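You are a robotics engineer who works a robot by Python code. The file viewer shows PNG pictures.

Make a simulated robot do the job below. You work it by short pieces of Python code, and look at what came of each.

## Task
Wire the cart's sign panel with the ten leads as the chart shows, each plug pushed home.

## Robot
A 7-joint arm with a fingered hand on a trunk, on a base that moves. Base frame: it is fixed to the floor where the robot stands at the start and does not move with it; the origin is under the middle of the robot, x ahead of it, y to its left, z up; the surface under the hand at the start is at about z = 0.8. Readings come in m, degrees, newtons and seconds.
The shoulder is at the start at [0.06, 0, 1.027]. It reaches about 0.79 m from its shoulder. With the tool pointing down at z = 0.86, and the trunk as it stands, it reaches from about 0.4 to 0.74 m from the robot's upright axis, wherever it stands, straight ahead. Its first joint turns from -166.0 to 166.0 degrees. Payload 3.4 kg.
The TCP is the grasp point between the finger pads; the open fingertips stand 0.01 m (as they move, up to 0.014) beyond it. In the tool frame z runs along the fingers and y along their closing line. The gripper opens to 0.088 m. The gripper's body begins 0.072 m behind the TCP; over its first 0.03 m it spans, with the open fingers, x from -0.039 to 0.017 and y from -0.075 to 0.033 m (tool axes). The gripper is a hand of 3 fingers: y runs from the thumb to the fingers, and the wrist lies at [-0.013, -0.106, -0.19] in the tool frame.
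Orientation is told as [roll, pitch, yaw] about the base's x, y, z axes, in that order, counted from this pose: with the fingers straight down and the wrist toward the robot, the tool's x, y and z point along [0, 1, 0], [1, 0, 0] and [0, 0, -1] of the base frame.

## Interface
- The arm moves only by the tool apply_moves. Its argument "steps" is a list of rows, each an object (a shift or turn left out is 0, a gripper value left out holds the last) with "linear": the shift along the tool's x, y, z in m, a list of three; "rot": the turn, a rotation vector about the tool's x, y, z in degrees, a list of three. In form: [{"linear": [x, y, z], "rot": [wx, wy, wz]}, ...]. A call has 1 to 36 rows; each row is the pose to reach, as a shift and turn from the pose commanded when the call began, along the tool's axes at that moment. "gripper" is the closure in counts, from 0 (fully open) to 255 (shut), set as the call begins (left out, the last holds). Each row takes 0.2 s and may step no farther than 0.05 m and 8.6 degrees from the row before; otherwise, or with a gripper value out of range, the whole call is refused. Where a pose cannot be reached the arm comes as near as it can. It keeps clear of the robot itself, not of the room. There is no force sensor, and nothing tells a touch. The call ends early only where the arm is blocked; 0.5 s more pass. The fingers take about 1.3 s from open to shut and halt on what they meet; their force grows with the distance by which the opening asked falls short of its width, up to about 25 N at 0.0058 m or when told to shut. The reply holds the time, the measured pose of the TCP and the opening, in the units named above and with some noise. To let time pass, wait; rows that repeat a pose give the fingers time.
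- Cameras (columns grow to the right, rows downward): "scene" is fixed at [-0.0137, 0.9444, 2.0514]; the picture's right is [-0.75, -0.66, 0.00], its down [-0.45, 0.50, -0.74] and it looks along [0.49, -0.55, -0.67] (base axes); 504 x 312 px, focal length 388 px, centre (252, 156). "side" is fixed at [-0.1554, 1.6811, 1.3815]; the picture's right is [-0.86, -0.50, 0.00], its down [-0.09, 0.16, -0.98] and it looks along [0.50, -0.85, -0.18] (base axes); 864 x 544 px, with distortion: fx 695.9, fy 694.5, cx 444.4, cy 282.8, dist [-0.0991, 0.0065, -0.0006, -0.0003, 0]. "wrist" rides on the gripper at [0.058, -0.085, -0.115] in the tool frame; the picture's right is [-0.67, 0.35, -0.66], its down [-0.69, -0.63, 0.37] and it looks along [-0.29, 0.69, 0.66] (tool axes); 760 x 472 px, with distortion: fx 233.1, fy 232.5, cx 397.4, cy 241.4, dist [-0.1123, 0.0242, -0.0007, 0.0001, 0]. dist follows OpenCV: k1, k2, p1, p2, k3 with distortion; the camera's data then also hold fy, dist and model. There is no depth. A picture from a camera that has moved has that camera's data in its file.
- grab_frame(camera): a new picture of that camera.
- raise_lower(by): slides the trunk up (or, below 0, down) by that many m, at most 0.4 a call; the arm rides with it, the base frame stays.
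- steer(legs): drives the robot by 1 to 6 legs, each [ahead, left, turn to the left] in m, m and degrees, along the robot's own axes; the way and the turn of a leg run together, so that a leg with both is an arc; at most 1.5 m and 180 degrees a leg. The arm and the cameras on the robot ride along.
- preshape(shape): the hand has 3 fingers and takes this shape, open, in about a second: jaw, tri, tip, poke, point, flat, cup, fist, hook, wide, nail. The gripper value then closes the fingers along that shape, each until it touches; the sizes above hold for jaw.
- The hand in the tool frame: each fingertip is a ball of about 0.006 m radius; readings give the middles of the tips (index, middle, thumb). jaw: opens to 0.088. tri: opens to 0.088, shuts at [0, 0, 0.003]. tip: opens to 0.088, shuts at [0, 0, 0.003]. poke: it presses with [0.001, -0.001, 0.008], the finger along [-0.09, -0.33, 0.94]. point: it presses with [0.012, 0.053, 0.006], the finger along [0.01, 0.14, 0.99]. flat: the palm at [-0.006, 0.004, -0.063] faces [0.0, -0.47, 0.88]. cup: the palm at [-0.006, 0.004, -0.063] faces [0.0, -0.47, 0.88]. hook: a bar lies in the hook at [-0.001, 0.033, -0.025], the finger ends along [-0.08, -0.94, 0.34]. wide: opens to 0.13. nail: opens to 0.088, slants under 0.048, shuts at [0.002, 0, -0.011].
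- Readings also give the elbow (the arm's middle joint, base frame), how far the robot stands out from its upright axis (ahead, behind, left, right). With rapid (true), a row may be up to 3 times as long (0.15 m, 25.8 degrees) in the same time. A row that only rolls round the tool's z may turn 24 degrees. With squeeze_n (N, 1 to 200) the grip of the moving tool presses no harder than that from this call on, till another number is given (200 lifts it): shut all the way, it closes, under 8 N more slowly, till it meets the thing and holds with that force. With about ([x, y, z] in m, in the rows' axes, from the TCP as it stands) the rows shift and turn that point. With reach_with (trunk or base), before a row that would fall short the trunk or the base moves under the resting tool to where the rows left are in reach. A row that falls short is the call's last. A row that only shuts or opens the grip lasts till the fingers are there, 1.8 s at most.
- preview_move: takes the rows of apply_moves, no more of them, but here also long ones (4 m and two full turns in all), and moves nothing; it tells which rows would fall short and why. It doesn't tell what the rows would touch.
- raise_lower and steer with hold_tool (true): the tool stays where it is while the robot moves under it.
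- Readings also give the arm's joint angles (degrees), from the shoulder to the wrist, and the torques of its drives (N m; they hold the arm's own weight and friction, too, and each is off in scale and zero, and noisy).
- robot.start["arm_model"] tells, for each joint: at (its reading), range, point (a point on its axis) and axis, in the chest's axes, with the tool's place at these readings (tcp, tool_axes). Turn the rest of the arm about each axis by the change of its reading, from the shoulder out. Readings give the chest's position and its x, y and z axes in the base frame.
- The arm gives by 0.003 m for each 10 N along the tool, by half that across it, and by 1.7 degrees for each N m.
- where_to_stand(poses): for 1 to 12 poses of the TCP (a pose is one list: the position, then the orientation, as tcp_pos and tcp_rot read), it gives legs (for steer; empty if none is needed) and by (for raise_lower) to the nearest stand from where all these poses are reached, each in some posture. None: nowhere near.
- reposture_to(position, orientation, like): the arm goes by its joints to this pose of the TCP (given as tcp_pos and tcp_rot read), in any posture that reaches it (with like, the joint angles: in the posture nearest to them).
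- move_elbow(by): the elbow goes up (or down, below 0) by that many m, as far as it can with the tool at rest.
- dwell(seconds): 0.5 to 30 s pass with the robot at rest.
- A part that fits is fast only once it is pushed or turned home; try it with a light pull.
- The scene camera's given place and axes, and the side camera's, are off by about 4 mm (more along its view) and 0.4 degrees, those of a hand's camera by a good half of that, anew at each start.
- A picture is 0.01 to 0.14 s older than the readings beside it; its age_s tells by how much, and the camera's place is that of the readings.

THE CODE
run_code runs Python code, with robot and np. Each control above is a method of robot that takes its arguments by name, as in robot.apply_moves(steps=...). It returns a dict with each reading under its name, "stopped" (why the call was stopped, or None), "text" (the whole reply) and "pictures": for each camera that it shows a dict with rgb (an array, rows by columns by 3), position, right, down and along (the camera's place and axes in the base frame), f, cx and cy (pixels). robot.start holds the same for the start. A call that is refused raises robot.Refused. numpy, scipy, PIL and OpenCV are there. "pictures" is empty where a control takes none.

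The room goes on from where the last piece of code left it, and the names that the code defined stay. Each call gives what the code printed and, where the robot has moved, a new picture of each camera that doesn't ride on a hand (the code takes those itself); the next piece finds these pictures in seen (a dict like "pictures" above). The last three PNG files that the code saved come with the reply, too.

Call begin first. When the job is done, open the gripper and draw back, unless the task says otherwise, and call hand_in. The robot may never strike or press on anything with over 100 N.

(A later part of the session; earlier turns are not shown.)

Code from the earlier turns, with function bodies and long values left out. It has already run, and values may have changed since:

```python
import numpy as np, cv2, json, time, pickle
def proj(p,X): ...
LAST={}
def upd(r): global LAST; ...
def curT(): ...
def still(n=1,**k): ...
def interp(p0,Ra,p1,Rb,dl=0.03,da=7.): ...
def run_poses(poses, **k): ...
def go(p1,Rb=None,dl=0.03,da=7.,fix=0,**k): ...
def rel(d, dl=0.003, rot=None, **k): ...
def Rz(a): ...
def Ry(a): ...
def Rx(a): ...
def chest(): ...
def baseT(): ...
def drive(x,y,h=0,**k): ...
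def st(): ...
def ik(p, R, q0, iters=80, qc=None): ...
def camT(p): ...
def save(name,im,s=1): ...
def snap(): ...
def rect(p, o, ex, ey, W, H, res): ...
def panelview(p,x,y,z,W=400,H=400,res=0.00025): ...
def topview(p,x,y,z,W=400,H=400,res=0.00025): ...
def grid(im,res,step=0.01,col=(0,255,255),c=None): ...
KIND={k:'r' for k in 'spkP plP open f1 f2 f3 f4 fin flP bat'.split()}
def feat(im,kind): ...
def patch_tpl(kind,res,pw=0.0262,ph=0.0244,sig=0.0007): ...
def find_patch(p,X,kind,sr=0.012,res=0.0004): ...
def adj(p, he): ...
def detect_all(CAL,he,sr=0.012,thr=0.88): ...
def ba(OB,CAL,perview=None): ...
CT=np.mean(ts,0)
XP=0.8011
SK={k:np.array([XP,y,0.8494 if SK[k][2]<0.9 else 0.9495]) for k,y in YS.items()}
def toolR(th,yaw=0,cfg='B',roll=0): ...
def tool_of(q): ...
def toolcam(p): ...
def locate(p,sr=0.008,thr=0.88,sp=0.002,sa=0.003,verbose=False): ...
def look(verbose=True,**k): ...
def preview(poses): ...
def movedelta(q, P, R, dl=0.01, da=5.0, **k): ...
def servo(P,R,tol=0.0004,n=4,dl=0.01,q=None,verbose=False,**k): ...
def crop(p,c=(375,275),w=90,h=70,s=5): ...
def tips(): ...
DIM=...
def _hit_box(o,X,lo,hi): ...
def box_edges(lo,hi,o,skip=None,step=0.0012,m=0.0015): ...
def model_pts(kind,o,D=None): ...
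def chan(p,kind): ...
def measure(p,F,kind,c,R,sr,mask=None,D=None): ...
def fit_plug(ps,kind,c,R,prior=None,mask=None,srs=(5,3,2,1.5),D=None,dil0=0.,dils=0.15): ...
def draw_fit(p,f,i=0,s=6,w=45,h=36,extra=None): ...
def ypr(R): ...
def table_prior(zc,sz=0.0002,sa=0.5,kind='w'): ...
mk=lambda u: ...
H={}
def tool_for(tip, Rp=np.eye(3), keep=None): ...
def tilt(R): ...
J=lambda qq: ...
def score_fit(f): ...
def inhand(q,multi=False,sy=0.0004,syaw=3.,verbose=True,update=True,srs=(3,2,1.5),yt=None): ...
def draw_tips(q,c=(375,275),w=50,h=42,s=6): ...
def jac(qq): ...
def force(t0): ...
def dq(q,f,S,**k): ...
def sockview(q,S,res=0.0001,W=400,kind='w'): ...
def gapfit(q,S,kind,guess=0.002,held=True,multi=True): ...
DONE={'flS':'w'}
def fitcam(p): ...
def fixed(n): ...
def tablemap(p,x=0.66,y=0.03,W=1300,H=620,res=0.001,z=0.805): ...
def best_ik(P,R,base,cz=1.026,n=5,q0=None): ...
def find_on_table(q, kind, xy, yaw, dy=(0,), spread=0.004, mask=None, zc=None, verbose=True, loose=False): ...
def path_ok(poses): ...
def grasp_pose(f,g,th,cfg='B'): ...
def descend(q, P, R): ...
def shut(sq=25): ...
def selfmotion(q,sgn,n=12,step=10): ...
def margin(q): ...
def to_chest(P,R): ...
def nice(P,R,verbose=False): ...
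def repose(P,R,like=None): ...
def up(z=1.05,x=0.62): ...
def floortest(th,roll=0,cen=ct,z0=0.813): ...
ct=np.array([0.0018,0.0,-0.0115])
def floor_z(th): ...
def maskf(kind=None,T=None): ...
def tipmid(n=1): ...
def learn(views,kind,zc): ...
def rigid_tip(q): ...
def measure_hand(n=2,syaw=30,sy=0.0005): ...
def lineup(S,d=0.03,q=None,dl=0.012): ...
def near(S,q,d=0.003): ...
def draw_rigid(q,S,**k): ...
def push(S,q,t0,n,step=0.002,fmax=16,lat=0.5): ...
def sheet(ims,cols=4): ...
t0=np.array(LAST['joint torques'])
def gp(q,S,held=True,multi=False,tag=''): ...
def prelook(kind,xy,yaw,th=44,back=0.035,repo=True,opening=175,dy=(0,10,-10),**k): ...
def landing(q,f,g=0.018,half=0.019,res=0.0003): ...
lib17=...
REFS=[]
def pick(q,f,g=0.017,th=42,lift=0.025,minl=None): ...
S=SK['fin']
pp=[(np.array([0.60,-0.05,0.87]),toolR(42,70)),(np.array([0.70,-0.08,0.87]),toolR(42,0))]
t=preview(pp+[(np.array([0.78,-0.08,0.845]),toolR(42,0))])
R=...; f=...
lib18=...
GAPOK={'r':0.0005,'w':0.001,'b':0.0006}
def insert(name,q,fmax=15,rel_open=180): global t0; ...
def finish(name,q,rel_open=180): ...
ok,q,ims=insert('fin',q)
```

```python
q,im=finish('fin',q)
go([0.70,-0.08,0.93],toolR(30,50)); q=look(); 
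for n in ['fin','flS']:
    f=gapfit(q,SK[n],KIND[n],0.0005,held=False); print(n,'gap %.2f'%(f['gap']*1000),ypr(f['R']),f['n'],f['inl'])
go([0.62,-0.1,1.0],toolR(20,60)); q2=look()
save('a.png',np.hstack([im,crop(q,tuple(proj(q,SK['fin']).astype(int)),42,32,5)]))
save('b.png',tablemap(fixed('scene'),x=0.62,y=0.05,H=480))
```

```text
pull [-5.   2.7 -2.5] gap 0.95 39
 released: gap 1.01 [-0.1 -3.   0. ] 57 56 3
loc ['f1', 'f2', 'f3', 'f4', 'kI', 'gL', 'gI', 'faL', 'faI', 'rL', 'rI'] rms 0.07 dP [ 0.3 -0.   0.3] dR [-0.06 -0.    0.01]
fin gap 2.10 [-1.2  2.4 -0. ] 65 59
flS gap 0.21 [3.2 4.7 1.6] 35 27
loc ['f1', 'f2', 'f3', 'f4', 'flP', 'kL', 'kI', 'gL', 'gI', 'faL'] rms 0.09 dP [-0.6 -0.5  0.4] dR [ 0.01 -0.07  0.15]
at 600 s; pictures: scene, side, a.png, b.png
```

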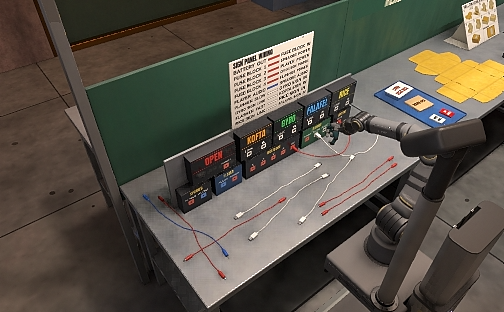

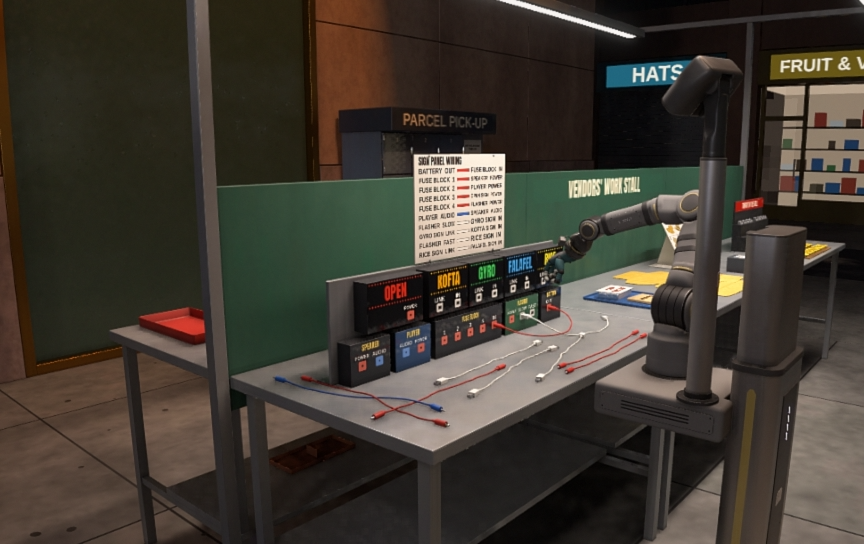

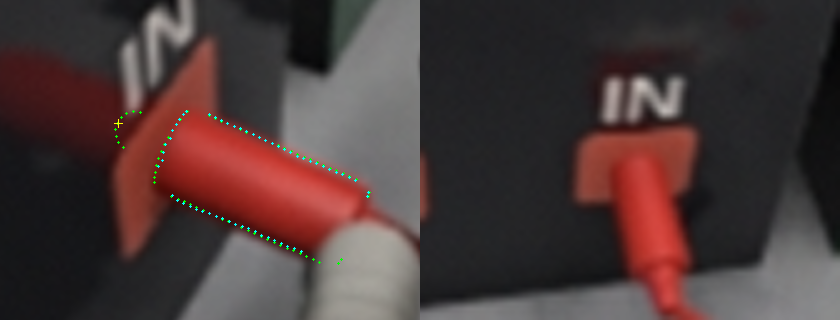

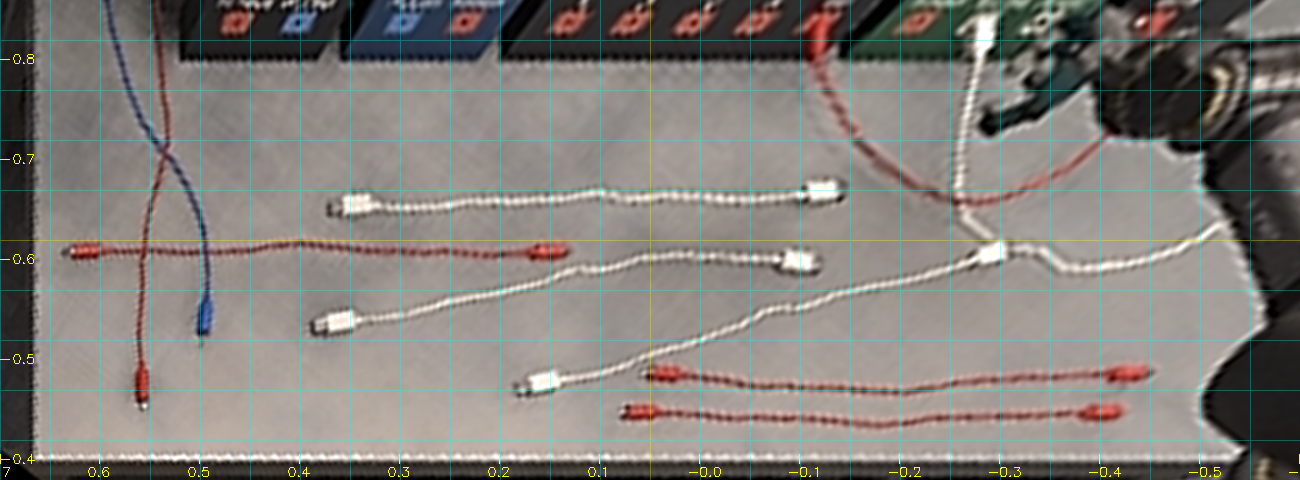

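```python
lib19=r'''
def check(name,th=40,dx=0.043,off=(0.055,0.155),verbose=True,n=2):
    S=SK[name]; R=toolR(th,0); P=np.array([XP-dx,S[1]+off[0],S[2]+off[1]])-R@CT
    p,_=curT()
    go(P+[-0.03,0,0.005],R); q=look(False); q=servo(P,R,q=q,n=1); gs=[]
    for i in range(n):
        if i: q=look(False)
        f=gapfit(q,S,KIND[name],0.0005,held=False); gs.append(round(f['gap']*1000,2))
    k=KIND[name]; L=DIM[k]['L']
    print(name,'gap',gs,ypr(f['R']),f['n'],f['inl'],q['nob'])
    v=q['position']-S; v[0]=0; v/=np.linalg.norm(v); e=np.cross(v,[1.,0,0])
    im=rect(q,S-[0.016,0,0],e,[-1,0,0],240,400,0.000125)
    for x,col in[(0,(0,255,255)),(L,(255,255,0))]:
        y=int(round(199.5+(x-0.016)/0.000125)); cv2.line(im,(0,y),(50,y),col,1); cv2.line(im,(190,y),(240,y),col,1)
    cv2.putText(im,name,(3,390),0,0.6,(0,255,0),1)
    rel([-0.03,0,0.005],0.015)
    return im
'''
open('lib19.py','w').write(lib19); exec(lib19)
repose([0.66,-0.1,1.0],toolR(40,0)); st()
ims=[check('fin')]
drive(0.11,-0.115); ims.append(check('flS')); drive(0.11,-0.28); ims.append(check('bat'))
save('a.png',np.hstack(ims),1.3)
```

```text
t 604.8 tcpT [ 0.6595 -0.0998  0.9999] rpyT [ 40.   -0.1 -90. ] w 0.0264 q [-49.8, 21.3, -64.8, 110.7, -38.0, 23.5, 128.4] base [0.104 0.05  0.25 ] chestz 1.0183
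fin gap [np.float64(-2.78), np.float64(-2.76)] [-0.4 -1.5  0. ] 41 38 ['f4', 'gI', 'faL']
flS gap [np.float64(0.99), np.float64(-1.82)] [-1.2 -0.7  0.4] 58 55 ['flP', 'faL', 'faI', 'rL']
bat gap [np.float64(-3.05), np.float64(-2.9)] [-0.7 -1.1 -0. ] 42 37 ['rL', 'rI']
at 622 s; pictures: scene, side, a.png
```

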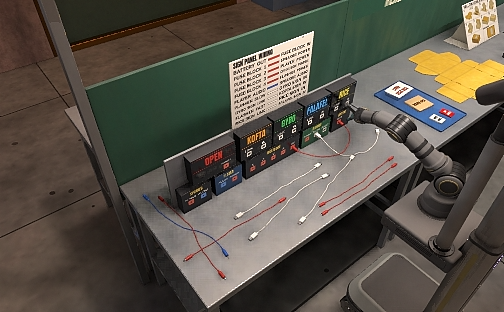

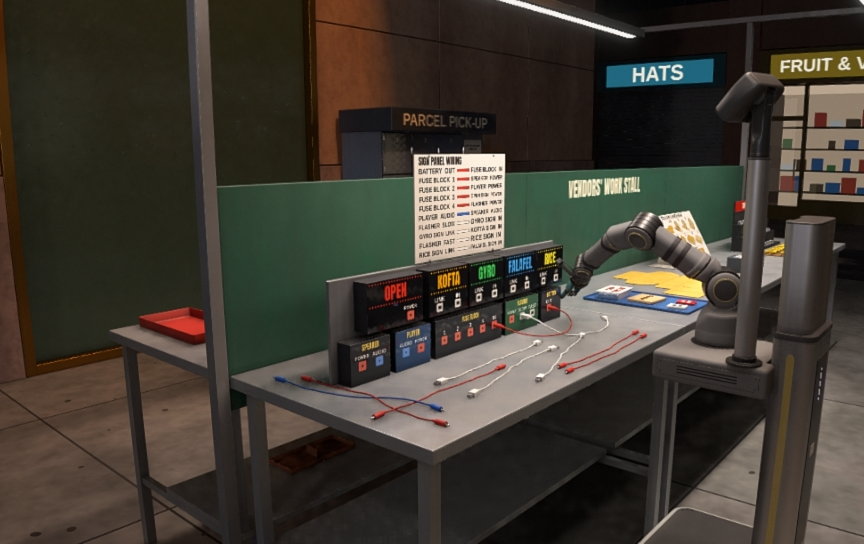

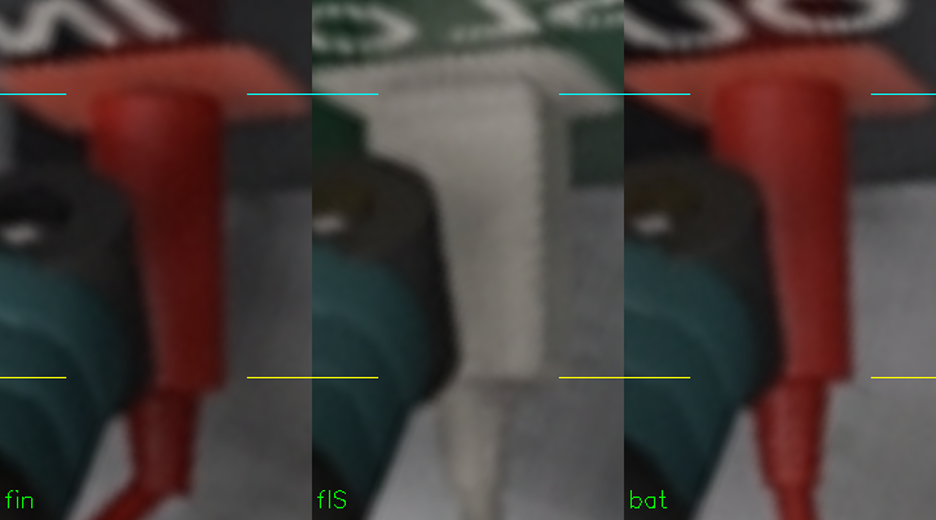

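```python
lib20=r'''
def repush(name,g=0.019,th=45,fmax=24,opening=185):
    global t0
    S=SK[name]; k=KIND[name]; R=toolR(th,0); P=S-[g,0,0]-R@ct
    go(P+[-0.03,0,0.04],R,gripper=opening); q=look(False); q=servo(P+[-0.002,0,0.014],R,q=q,n=1); q=servo(P,R,q=q,n=3,tol=0.0007,dl=0.004)
    f=gapfit(q,S,k,0.0005); print(' before gap %.2f'%(f['gap']*1000),f['n'],f['inl'],q['nob']); ims=[draw_fit(q,f,s=5,w=42,h=32)]
    H.clear(); H.update(kind=k,g=g)
    still(1,gripper=255,squeeze_n=8); still(3,gripper=255,squeeze_n=25)
    rel([0.0005,0,0]); q=look(False); t0=np.array(LAST['joint torques'])
    for i in range(10):
        rel([0.002,0,0],0.001); q=look(False); F=force(t0); f=gapfit(q,S,k,0.0005,multi=False); print('  F',F.round(1),'gap %.2f'%(f['gap']*1000),f['n'],f['inl'],'tcp %.1f'%((q['tcp'][0]-P[0])*1000))
        if F[0]>fmax: break
    ims.append(draw_fit(q,f,s=5,w=42,h=32))
    return q,ims,i+1
'''
open('lib20.py','w').write(lib20); exec(lib20)
drive(0.11,0.04)
q,ims,n=repush('fin')
rel([-0.002*n+0.001,0,0],0.0015); print(force(t0)); still(1,gripper=180); rel([-0.018,0,0.02],0.005); q=look(False); f=gapfit(q,SK['fin'],'r',0.0005); print('gap',f['gap']); rel([-0.03,0,0.045],0.012)
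im=check('fin',off=(0.02,0.155))
save('a.png',np.hstack(ims+[im[:320]]))
```

```text
before gap 1.12 62 52 ['f4', 'gI', 'faL']
  F [2.5 0.2 0.6] gap 1.33 45 40 tcp 0.1
  F [6.  0.2 2.7] gap 1.31 44 38 tcp 0.4
  F [ 7.8 -0.5  3.4] gap 1.27 45 40 tcp 0.9
  F [10.9  0.7  3.4] gap 1.09 44 41 tcp 1.9
  F [13.9 -0.6  1.2] gap 0.95 45 40 tcp 2.6
  F [16.5 -2.4  0.6] gap 0.79 46 41 tcp 4.2
  F [14.1 -1.5  3.1] gap 0.66 42 40 tcp 6.3
  F [16.1 -0.6  2.3] gap 0.69 43 39 tcp 7.6
  F [20.1 -1.3  1.8] gap 0.58 42 38 tcp 8.1
  F [23.5 -1.3  2.2] gap 0.55 40 37 tcp 8.6
[-9.0984  1.7748  1.0422]
gap 0.0013614461201398864
fin gap [np.float64(1.04), np.float64(1.11)] [-1.  -5.   0.1] 65 63 ['gI', 'faL']
at 658 s; pictures: scene, side, a.png
```

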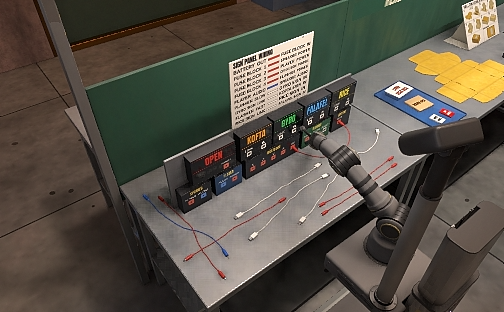

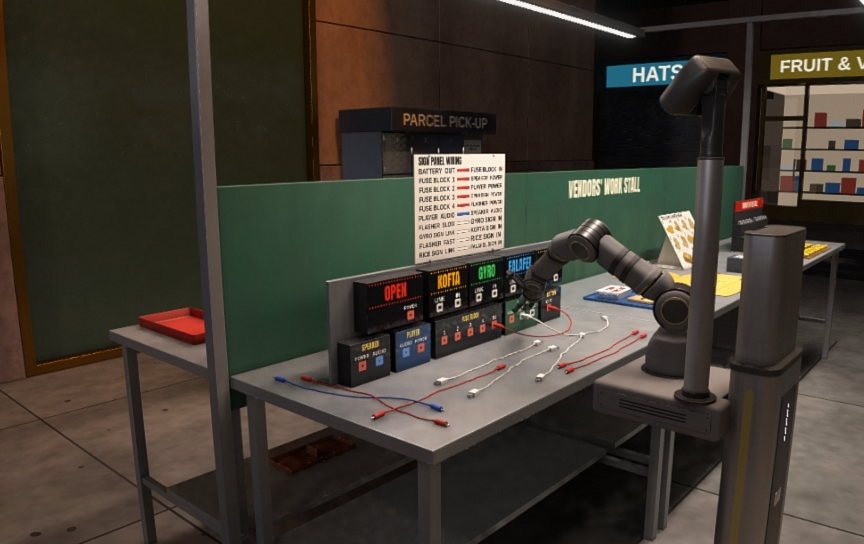

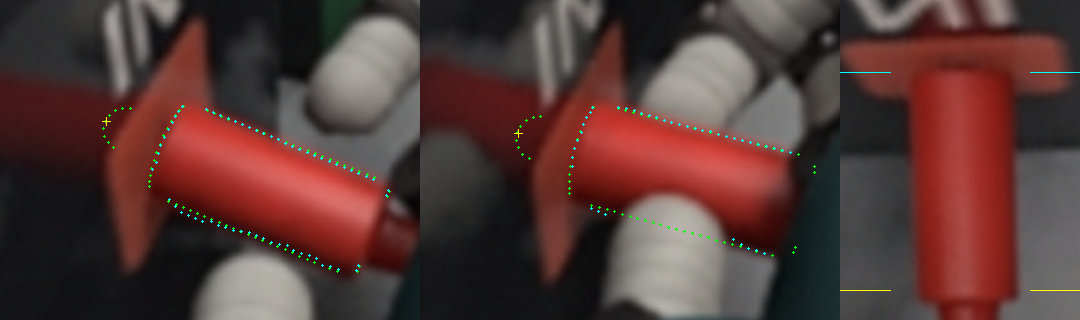

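```python
q,ims,n=repush('fin',g=0.033,th=40,fmax=27,opening=195)
for i in range(12):
    rel([-0.0018,0,0],0.001); q=look(False); F=force(t0); f=gapfit(q,SK['fin'],'r',0.0005,multi=False); print('  back F',F.round(1),'gap %.2f'%(f['gap']*1000),ypr(f['R']),f['inl'])
    if F[0]<1.5: break
still(1,gripper=180); rel([-0.008,0,0.02],0.005); rel([-0.03,0,0.045],0.012)
im=check('fin',off=(0.02,0.155))
save('a.png',np.hstack(ims+[im[:320]]))
```

```text
before gap 1.24 61 48 ['f4', 'flP', 'gI', 'faL']
  F [ 2.2 -0.2  0.6] gap 0.19 56 53 tcp -0.8
  F [6.8 0.4 1.3] gap 0.19 55 54 tcp -0.1
  F [8.3 1.8 1.9] gap 0.07 52 48 tcp 0.7
  F [-1.3  1.4  5.8] gap 0.26 48 44 tcp 6.7
  F [-1.   0.9  5.1] gap 0.41 46 42 tcp 8.6
  F [2.2 0.1 5.6] gap 0.45 44 37 tcp 10.1
  F [4.5 1.5 5.1] gap 0.43 45 39 tcp 10.6
  F [8.  1.8 6. ] gap 0.43 44 39 tcp 11.1
  F [10.9  2.   6.6] gap 0.30 44 35 tcp 11.7
  F [12.4  2.5  7. ] gap 0.29 44 37 tcp 11.9
  back F [9.4 2.7 7.7] gap 0.19 [6.1 6.7 0.3] 37
  back F [6.1 2.9 7. ] gap 0.30 [5.8 6.2 0.3] 35
  back F [1.6 2.4 5.5] gap 0.56 [5.1 6.  0.2] 40
  back F [0.3 2.6 5. ] gap 0.52 [4.3 6.2 0.2] 42
fin gap [np.float64(0.81), np.float64(0.69)] [ 2.2 -1.3 -0. ] 65 65 ['gI', 'faL']
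at 692 s; pictures: scene, side, a.png
```

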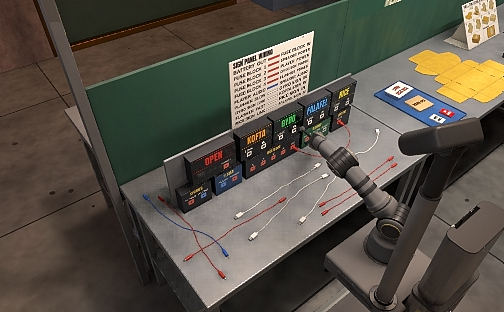

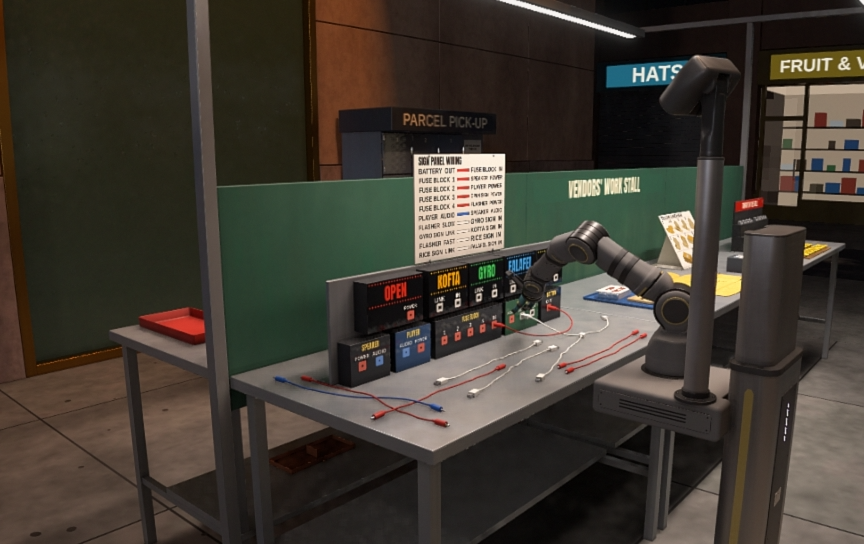

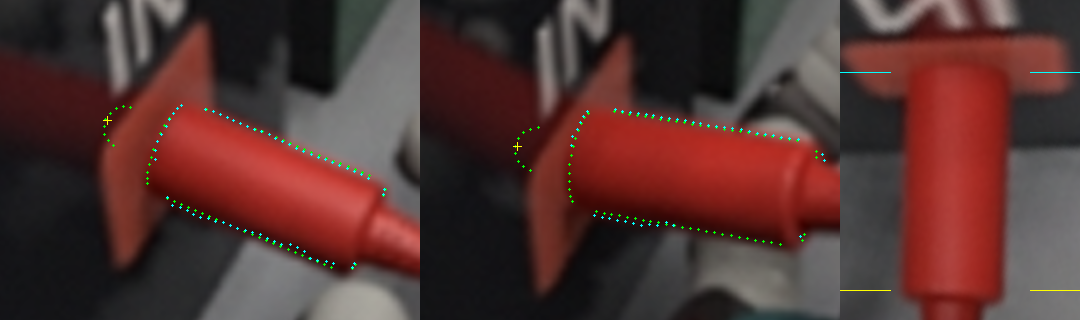

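```python
go([0.62,-0.1,1.03],toolR(40,20)); drive(0.04,0.22)
q,f=prelook('w',(0.655,0.342),92,th=40,opening=170); print(LAST['gripper_width'])
save('a.png',landing(q,f,g=0.016,half=0.021))
```

```text
loc ['spkP', 'spkA', 'plA', 'plP', 'open', 'f1', 'kL'] rms 0.11 dP [1.8 1.7 1.5] dR [0.02 0.09 0.08]
t 701.9 tcpT [0.6364 0.3405 0.8256] rpyT [39.9 -0.1  1.8] w 0.0294 q [23.7, 48.7, 27.4, 95.4, 78.0, 19.7, -69.9] base [0.04  0.219 0.45 ] chestz 1.019
 on table: mid [0.6528 0.346  0.8055] ypr [91.5  0.2 -1.2] n 124 119 rms 0.19
0.0294
at 702 s; pictures: scene, side, a.png
```

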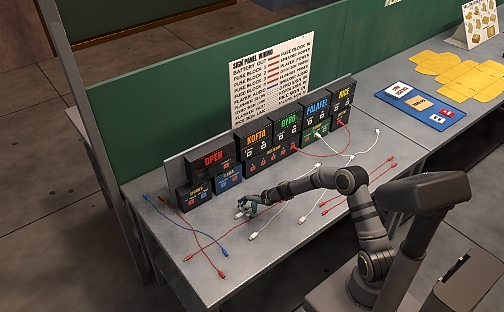

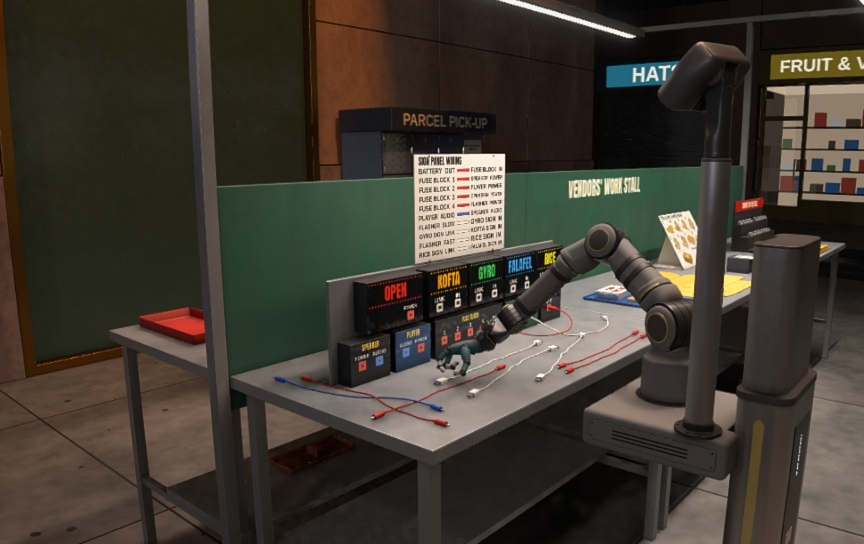

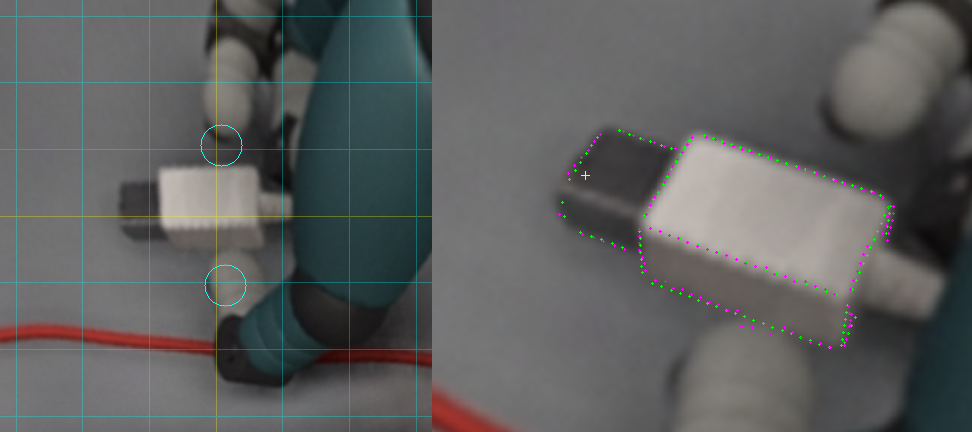

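```python
q,f,ims=pick(q,f,g=0.017,th=40)
R=toolR(40,91)
pp=[(np.array(p),R) for p in [(0.65,0.31,0.95),(0.64,0.23,1.10),(0.62,0.12,1.22),(0.58,0.06,1.32),(0.555,0.06,1.33)]]
t=preview(pp); print(t[:200])
if t.startswith('every'):
    for P,R in pp: go(P,R,dl=0.02)
    upd(robot.dwell(seconds=3)); q=look(False); f=inhand(q,multi=True,syaw=30); ims.append(draw_fit(f['p'],f,s=5,w=42,h=32)); st()
save('a.png',sheet(ims))
```

```text
at grasp, off by [ 0.1 -1.1  0.9] 5
 on table: mid [0.6496 0.3466 0.8054] ypr [89.  -0.  -1.5] n 113 101 rms 0.24
 plug tip [0.6525 0.3736 0.8293] ypr [85.3  0.9  3. ] grip [ 2.1 -1.9 -9.4] n 99 95 rms 0.19 dil -0.06
 width 0.0082 tips [  2.3   9.4  -9.2   1.5 -13.9 -10.8] pinch in plug frame [-17.6   0.3   0.3]
would fall short: row 3, 4, 5 (row 3: the arm is stretched; short by 0.011 m and 0.0 degrees; no clear posture reaches the last pose from here; it does with the base 0.141 m ahead and -0.141 to the le
at 713 s; pictures: scene, side, a.png
```

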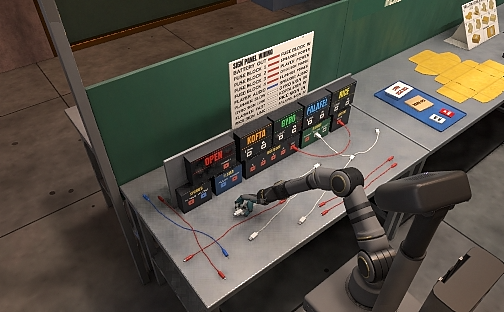

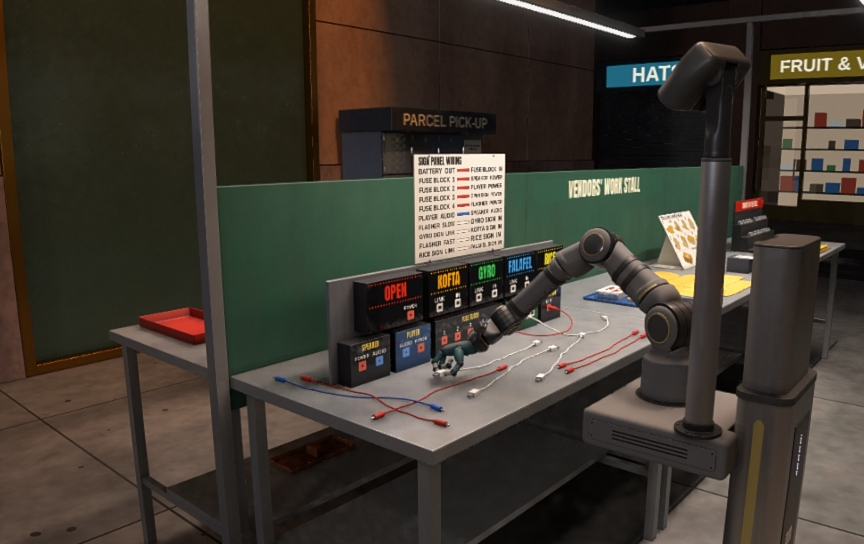

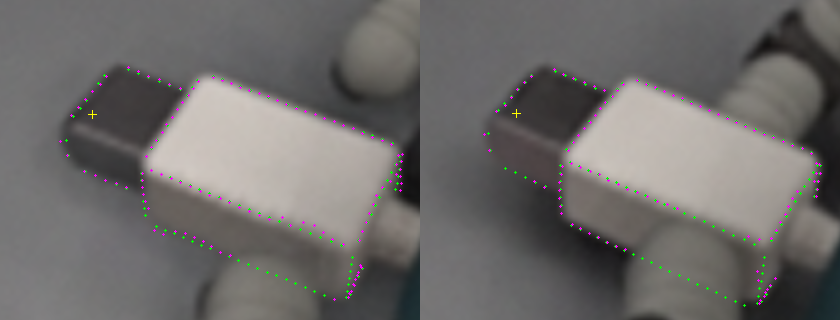

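```python
def tryrun(pp,dl=0.02,da=6):
    t=preview(pp)
    if not t.startswith('every'): print(t[:330]); return False
    for P,R in pp:
        r=go(P,R,dl=dl,da=da)
        if r.get('stopped'): return False
    return True
A=np.array
ok=tryrun([(A([0.60,0.31,0.97]),toolR(50,91)),(A([0.56,0.28,1.08]),toolR(70,91))]); st()
if ok:
    drive(0.10,0.02); st()
    ok=tryrun([(A([0.60,0.06,1.2]),toolR(90,91)),(A([0.56,0.03,1.33]),toolR(100,91))]); st()
    upd(robot.dwell(seconds=3))
```

```text
t 717.1 tcpT [0.5592 0.2822 1.0814] rpyT [70.2 -0.1  1. ] w 0.0081 q [41.9, 14.4, 25.3, 107.7, 80.9, 61.4, -38.9] base [0.04  0.219 0.45 ] chestz 1.019
t 718.9 tcpT [0.6198 0.0804 1.0816] rpyT [70.1  0.   0.9] w 0.0077 q [41.9, 14.5, 25.3, 107.7, 80.9, 61.4, -38.9] base [0.101 0.018 0.25 ] chestz 1.0182
t 724.0 tcpT [0.5622 0.0267 1.3273] rpyT [100.2   0.1   1.1] w 0.0074 q [50.4, 0.3, 19.6, 95.5, 98.6, 85.1, -0.2] base [0.101 0.018 0.25 ] chestz 1.0182
at 727 s; pictures: scene, side
```

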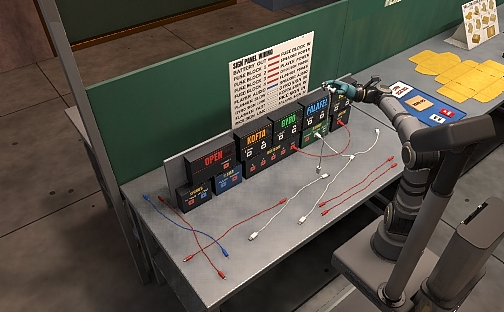

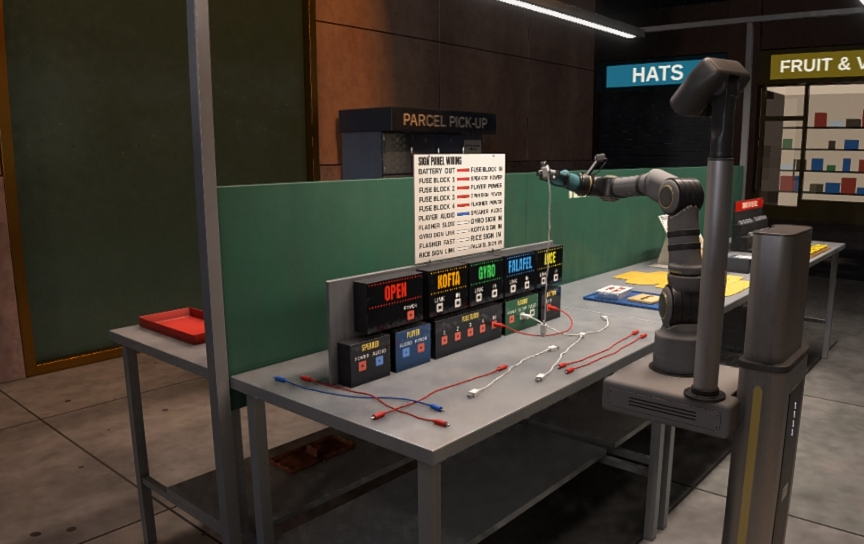

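```python
ims=[]
for i in range(4):
    upd(robot.dwell(seconds=0.7)); a=fixed('side'); ims.append(crop(a,(545,300),35,60,4))
b=fixed('scene'); ims.append(crop(b,(320,155),28,48,5))
save('a.png',np.hstack(ims))
print(proj(a,[0.56,0.0,0.83]),proj(b,[0.56,0.0,0.83]),proj(a,[0.56,0.0,0.88]),proj(b,[0.56,0.0,0.88]))
```

```text
[545.2727 349.3127] [315.6985 185.9821] [545.7596 332.2675] [316.989  177.8554]
at 734 s; pictures: scene, side, a.png
```

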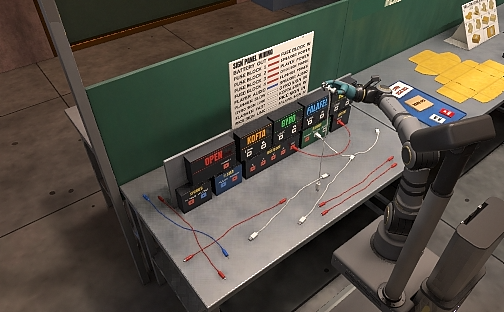

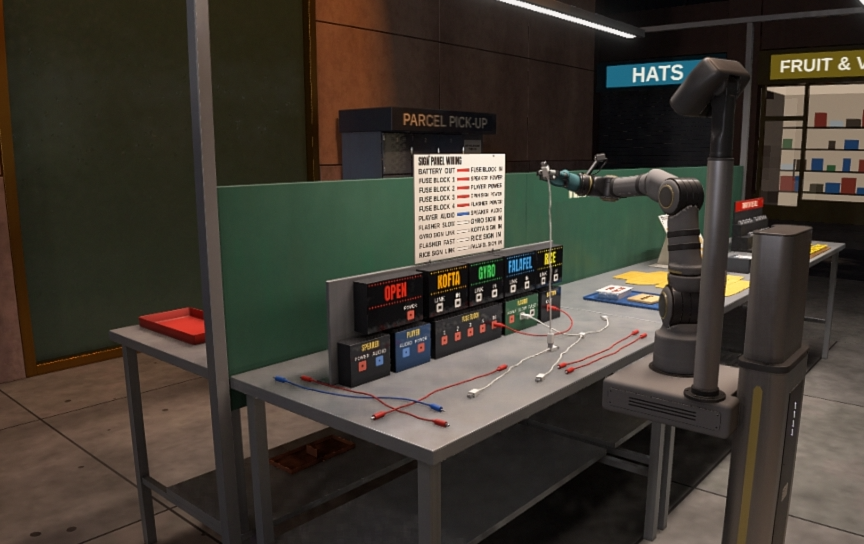

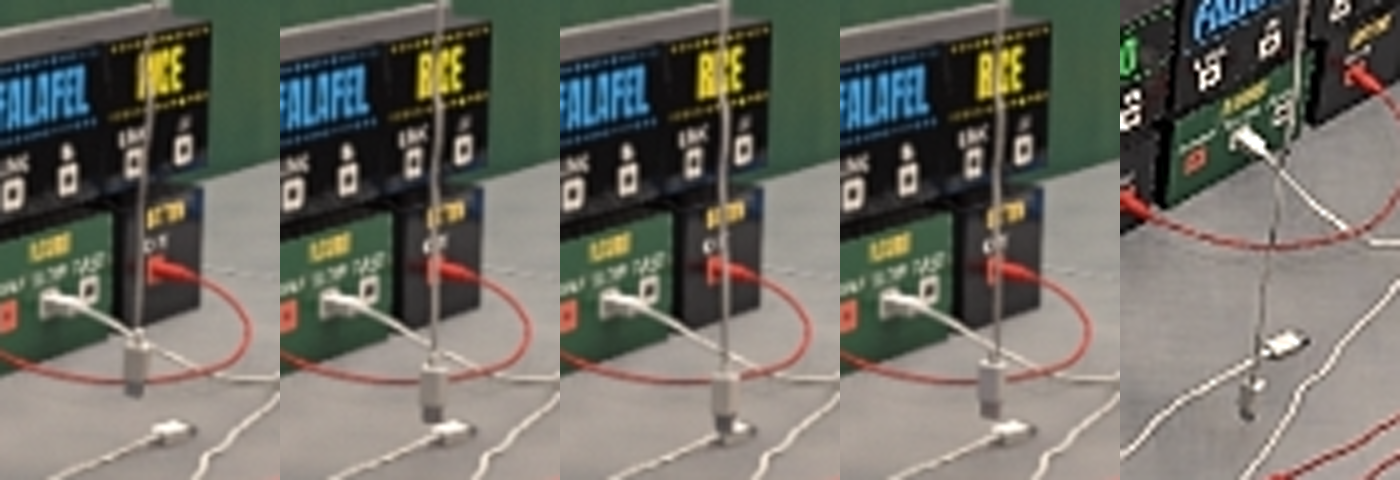

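```python
upd(robot.dwell(seconds=30)); upd(robot.dwell(seconds=15))
ims=[]
for i in range(3):
    upd(robot.dwell(seconds=0.5)); b=fixed('scene'); ims.append(crop(b,(320,175),28,28,5))
R=toolR(100,91)
go([0.555,0.03,1.285],R,dl=0.005); upd(robot.dwell(seconds=1)); b=fixed('scene'); ims.append(crop(b,(320,175),28,28,5))
go([0.552,0.08,1.245],R,dl=0.008); b=fixed('scene'); ims.append(crop(b,(320,175),28,28,5))
save('a.png',np.hstack(ims))
```

```text
at 788 s; pictures: scene, side, a.png
```

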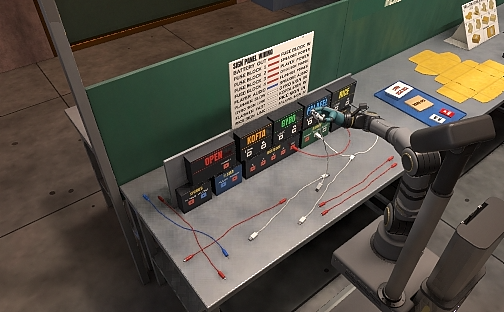

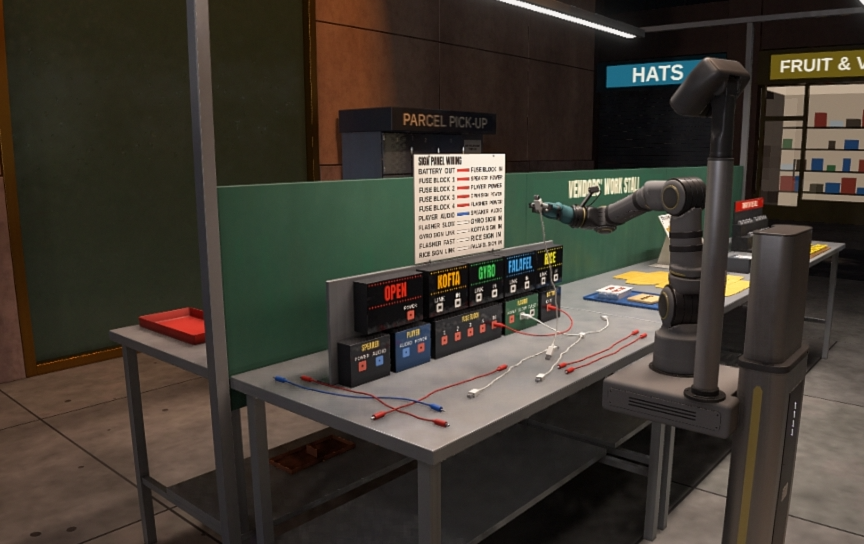

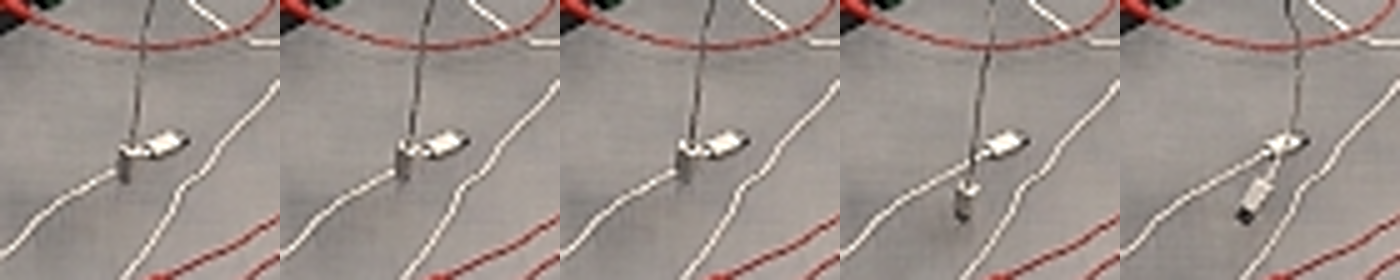

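```python
ok=tryrun([(A([0.555,0.17,1.245]),toolR(95,92)),(A([0.555,0.2,1.17]),toolR(85,94))],dl=0.012)
drive(0.07,0.12); st()
ok=ok and tryrun([(A([0.53,0.30,1.06]),toolR(70,96))],dl=0.012)
drive(0.03,0.22); st()
ok=ok and tryrun([(A([0.475,0.42,0.94]),toolR(50,100))],dl=0.012)
drive(0.0,0.26); st()
ok=ok and tryrun([(A([0.455,0.45,0.85]),toolR(40,100))],dl=0.012); q=look(); f=inhand(q,multi=True,syaw=30); st()
save('a.png',tablemap(fixed('scene'),x=0.62,y=0.15,W=1100,H=480))
```

```text
t 794.2 tcpT [0.5237 0.2943 1.1716] rpyT [85.1  0.2  3.7] w 0.0073 q [40.4, -6.9, 34.9, 121.7, 102.4, 65.2, -29.7] base [0.067 0.119 0.05 ] chestz 1.0184
t 798.8 tcpT [0.4949 0.4032 1.0597] rpyT [69.9 -0.1  6.1] w 0.0073 q [37.2, 4.1, 36.4, 124.4, 94.7, 53.9, -47.9] base [ 0.035  0.218 -0.05 ] chestz 1.0176
t 802.9 tcpT [0.4385 0.4612 0.9402] rpyT [49.9  0.1 10.1] w 0.0073 q [30.1, 12.5, 37.4, 130.0, 95.0, 35.0, -70.1] base [-0.003  0.259 -0.15 ] chestz 1.0174
loc ['spkP', 'spkA', 'plA', 'plP', 'open'] rms 0.10 dP [ 0.9  0.5 -0. ] dR [0.02 0.01 0.03]
 plug tip [0.4517 0.4758 0.8591] ypr [98.4 -1.7  2.5] grip [ 1.8 -1.2 -9.5] n 105 90 rms 0.28 dil -0.15
t 805.7 tcpT [0.4548 0.4525 0.8492] rpyT [40.1 -0.1 10. ] w 0.0073 q [22.9, 28.2, 32.1, 126.9, 110.6, 24.4, -99.6] base [-0.003  0.259 -0.15 ] chestz 1.0174
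at 806 s; pictures: scene, side, a.png
```

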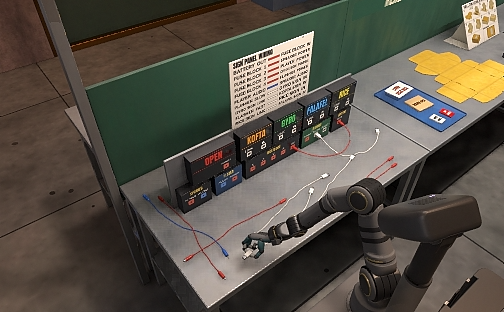

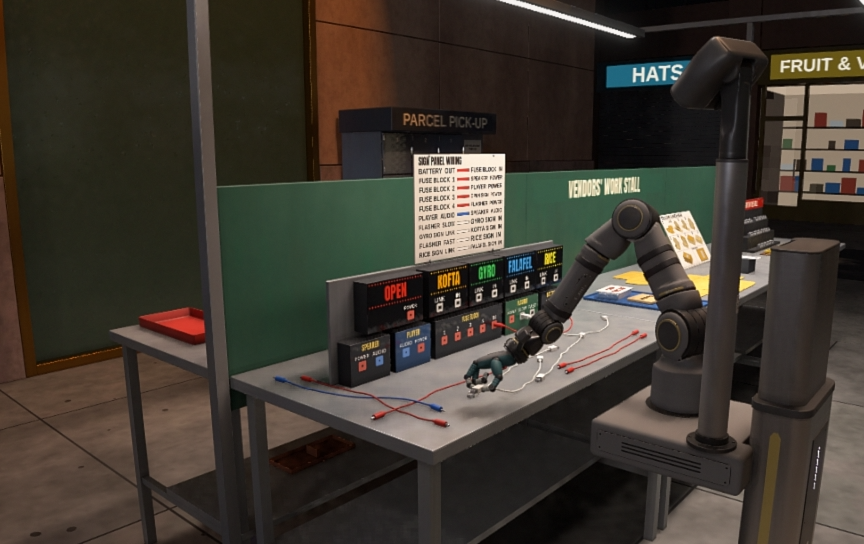

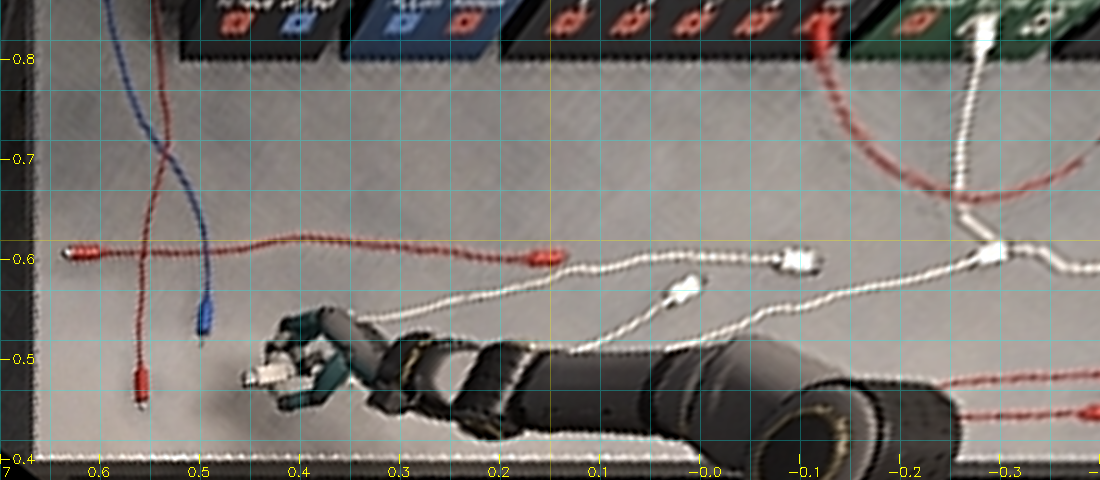

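```python
def setdown(q,xy,yaw,th=40,opening=170):
    R=toolR(th,yaw); P=np.array([xy[0],xy[1],0.8085])-R@ct
    q=servo(P+[0,0,0.008],R,q=q,n=1); movedelta(q,P,R,dl=0.003); still(2,gripper=opening); rel([0,0,0.05],0.008)
setdown(q,(0.462,0.455),100)
go([0.5,0.4,1.03],toolR(40,80)); drive(0.0,-0.2); drive(0.09,-0.22)
print(nice(np.array([0.487,-0.425,0.80]),toolR(42,-88),True))
q,f=prelook('r',(0.487,-0.427),-88,th=42,opening=190)
save('a.png',landing(q,f,half=0.018))
```

```text
[(15, array([  29.,   54.,   25.,   92.,  -57.,   90., -144.])), (15, array([  29.,   54.,   25.,   92.,  -57.,   90., -144.])), (5, array([-42.,  97., -81.,  92.,  43.,  81., 150.]))]
[  28.667    54.2035   25.1944   91.6278  -56.9914   90.2464 -144.4762]
Traceback (most recent call last):
  File "code72", line 8, in <module>
    q,f=prelook('r',(0.487,-0.427),-88,th=42,opening=190)
        ~~~~~~~^^^^^^^^^^^^^^^^^^^^^^^^^^^^^^^^^^^^^^^^^^
Refused: it found no way there; nothing moved
at 818 s; pictures: scene, side
```

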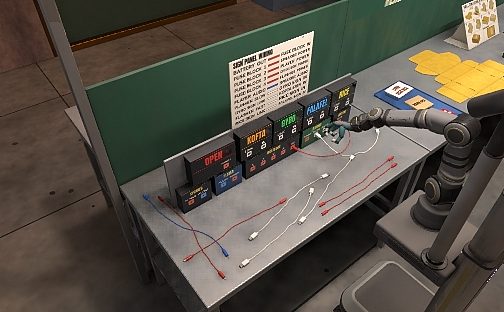

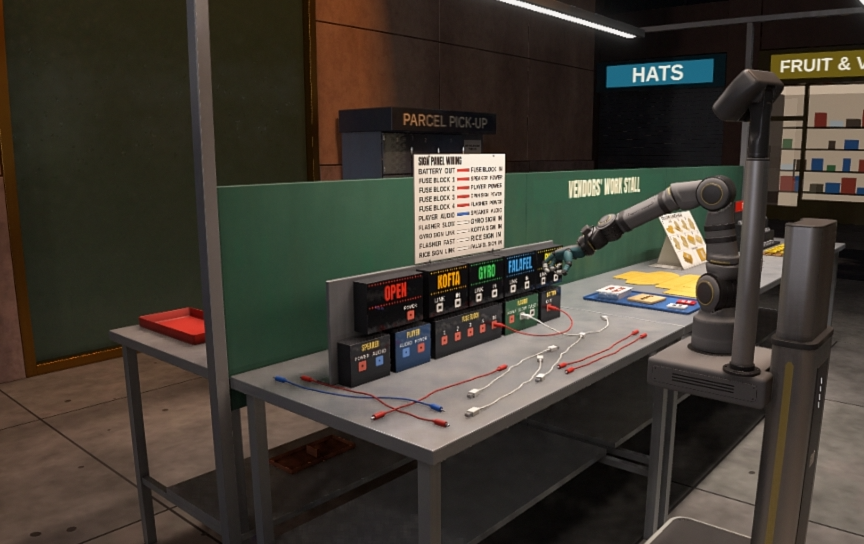

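```python
st()
R=toolR(42,-20); P=A([0.56,-0.33,1.02]); p_,R_=to_chest(P,R); lk,e=ik(p_,R_,[-30,40,-50,110,20,40,100],qc=1); print(lk,e)
repose(P,R,lk); st()
R=toolR(42,-88)
ok=tryrun([(A([0.50,-0.41,0.95]),R),(A([0.505,-0.425,0.86]),R)]); st()
if ok:
    print(preview([(A([0.487,-0.43,0.80]),R)])[:200])
    q,f=prelook('r',(0.487,-0.427),-88,th=42,opening=190,repo=False)
    save('a.png',landing(q,f,half=0.018))
```

```text
t 818.3 tcpT [ 0.5947 -0.0762  1.0307] rpyT [ 40.   -0.3 -10. ] w 0.0294 q [28.8, -2.2, 33.2, 119.2, 60.0, 24.8, -19.0] base [ 0.093 -0.217 -0.25 ] chestz 1.0182
[ -83.8184   55.0542 -103.1911  121.0698   14.9775   39.2406  106.5189] 6.636966909536662e-05
t 822.8 tcpT [ 0.5596 -0.3299  1.0202] rpyT [  42.     0.1 -109.9] w 0.0294 q [-83.6, 56.0, -103.8, 120.8, 16.7, 39.8, 105.0] base [ 0.093 -0.217 -0.25 ] chestz 1.0167
t 827.3 tcpT [ 0.5049 -0.4245  0.8593] rpyT [  41.9    0.1 -178.2] w 0.0294 q [-39.0, 84.0, -80.6, 88.1, 29.6, 83.2, 152.7] base [ 0.093 -0.217 -0.25 ] chestz 1.0167
every row is in reach
fingertips at the last pose, as now bent (base frame): [[0.384, -0.501, 0.808], [0.41, -0.479, 0.825], [0.426, -0.506, 0.809]]
loc [] rms 0.00 dP [0. 0. 0.] dR [0. 0. 0.]
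t 828.7 tcpT [ 0.5084 -0.4261  0.8263] rpyT [  42.1    0.1 -177.8] w 0.0229 q [-37.8, 87.0, -77.3, 86.6, 31.7, 80.9, 155.2] base [ 0.093 -0.217 -0.25 ] chestz 1.0167
 on table: mid [ 0.4858 -0.4247  0.8052] ypr [-90.7  -0.7  -0.5] n 68 68 rms 0.12
at 829 s; pictures: scene, side, a.png
```

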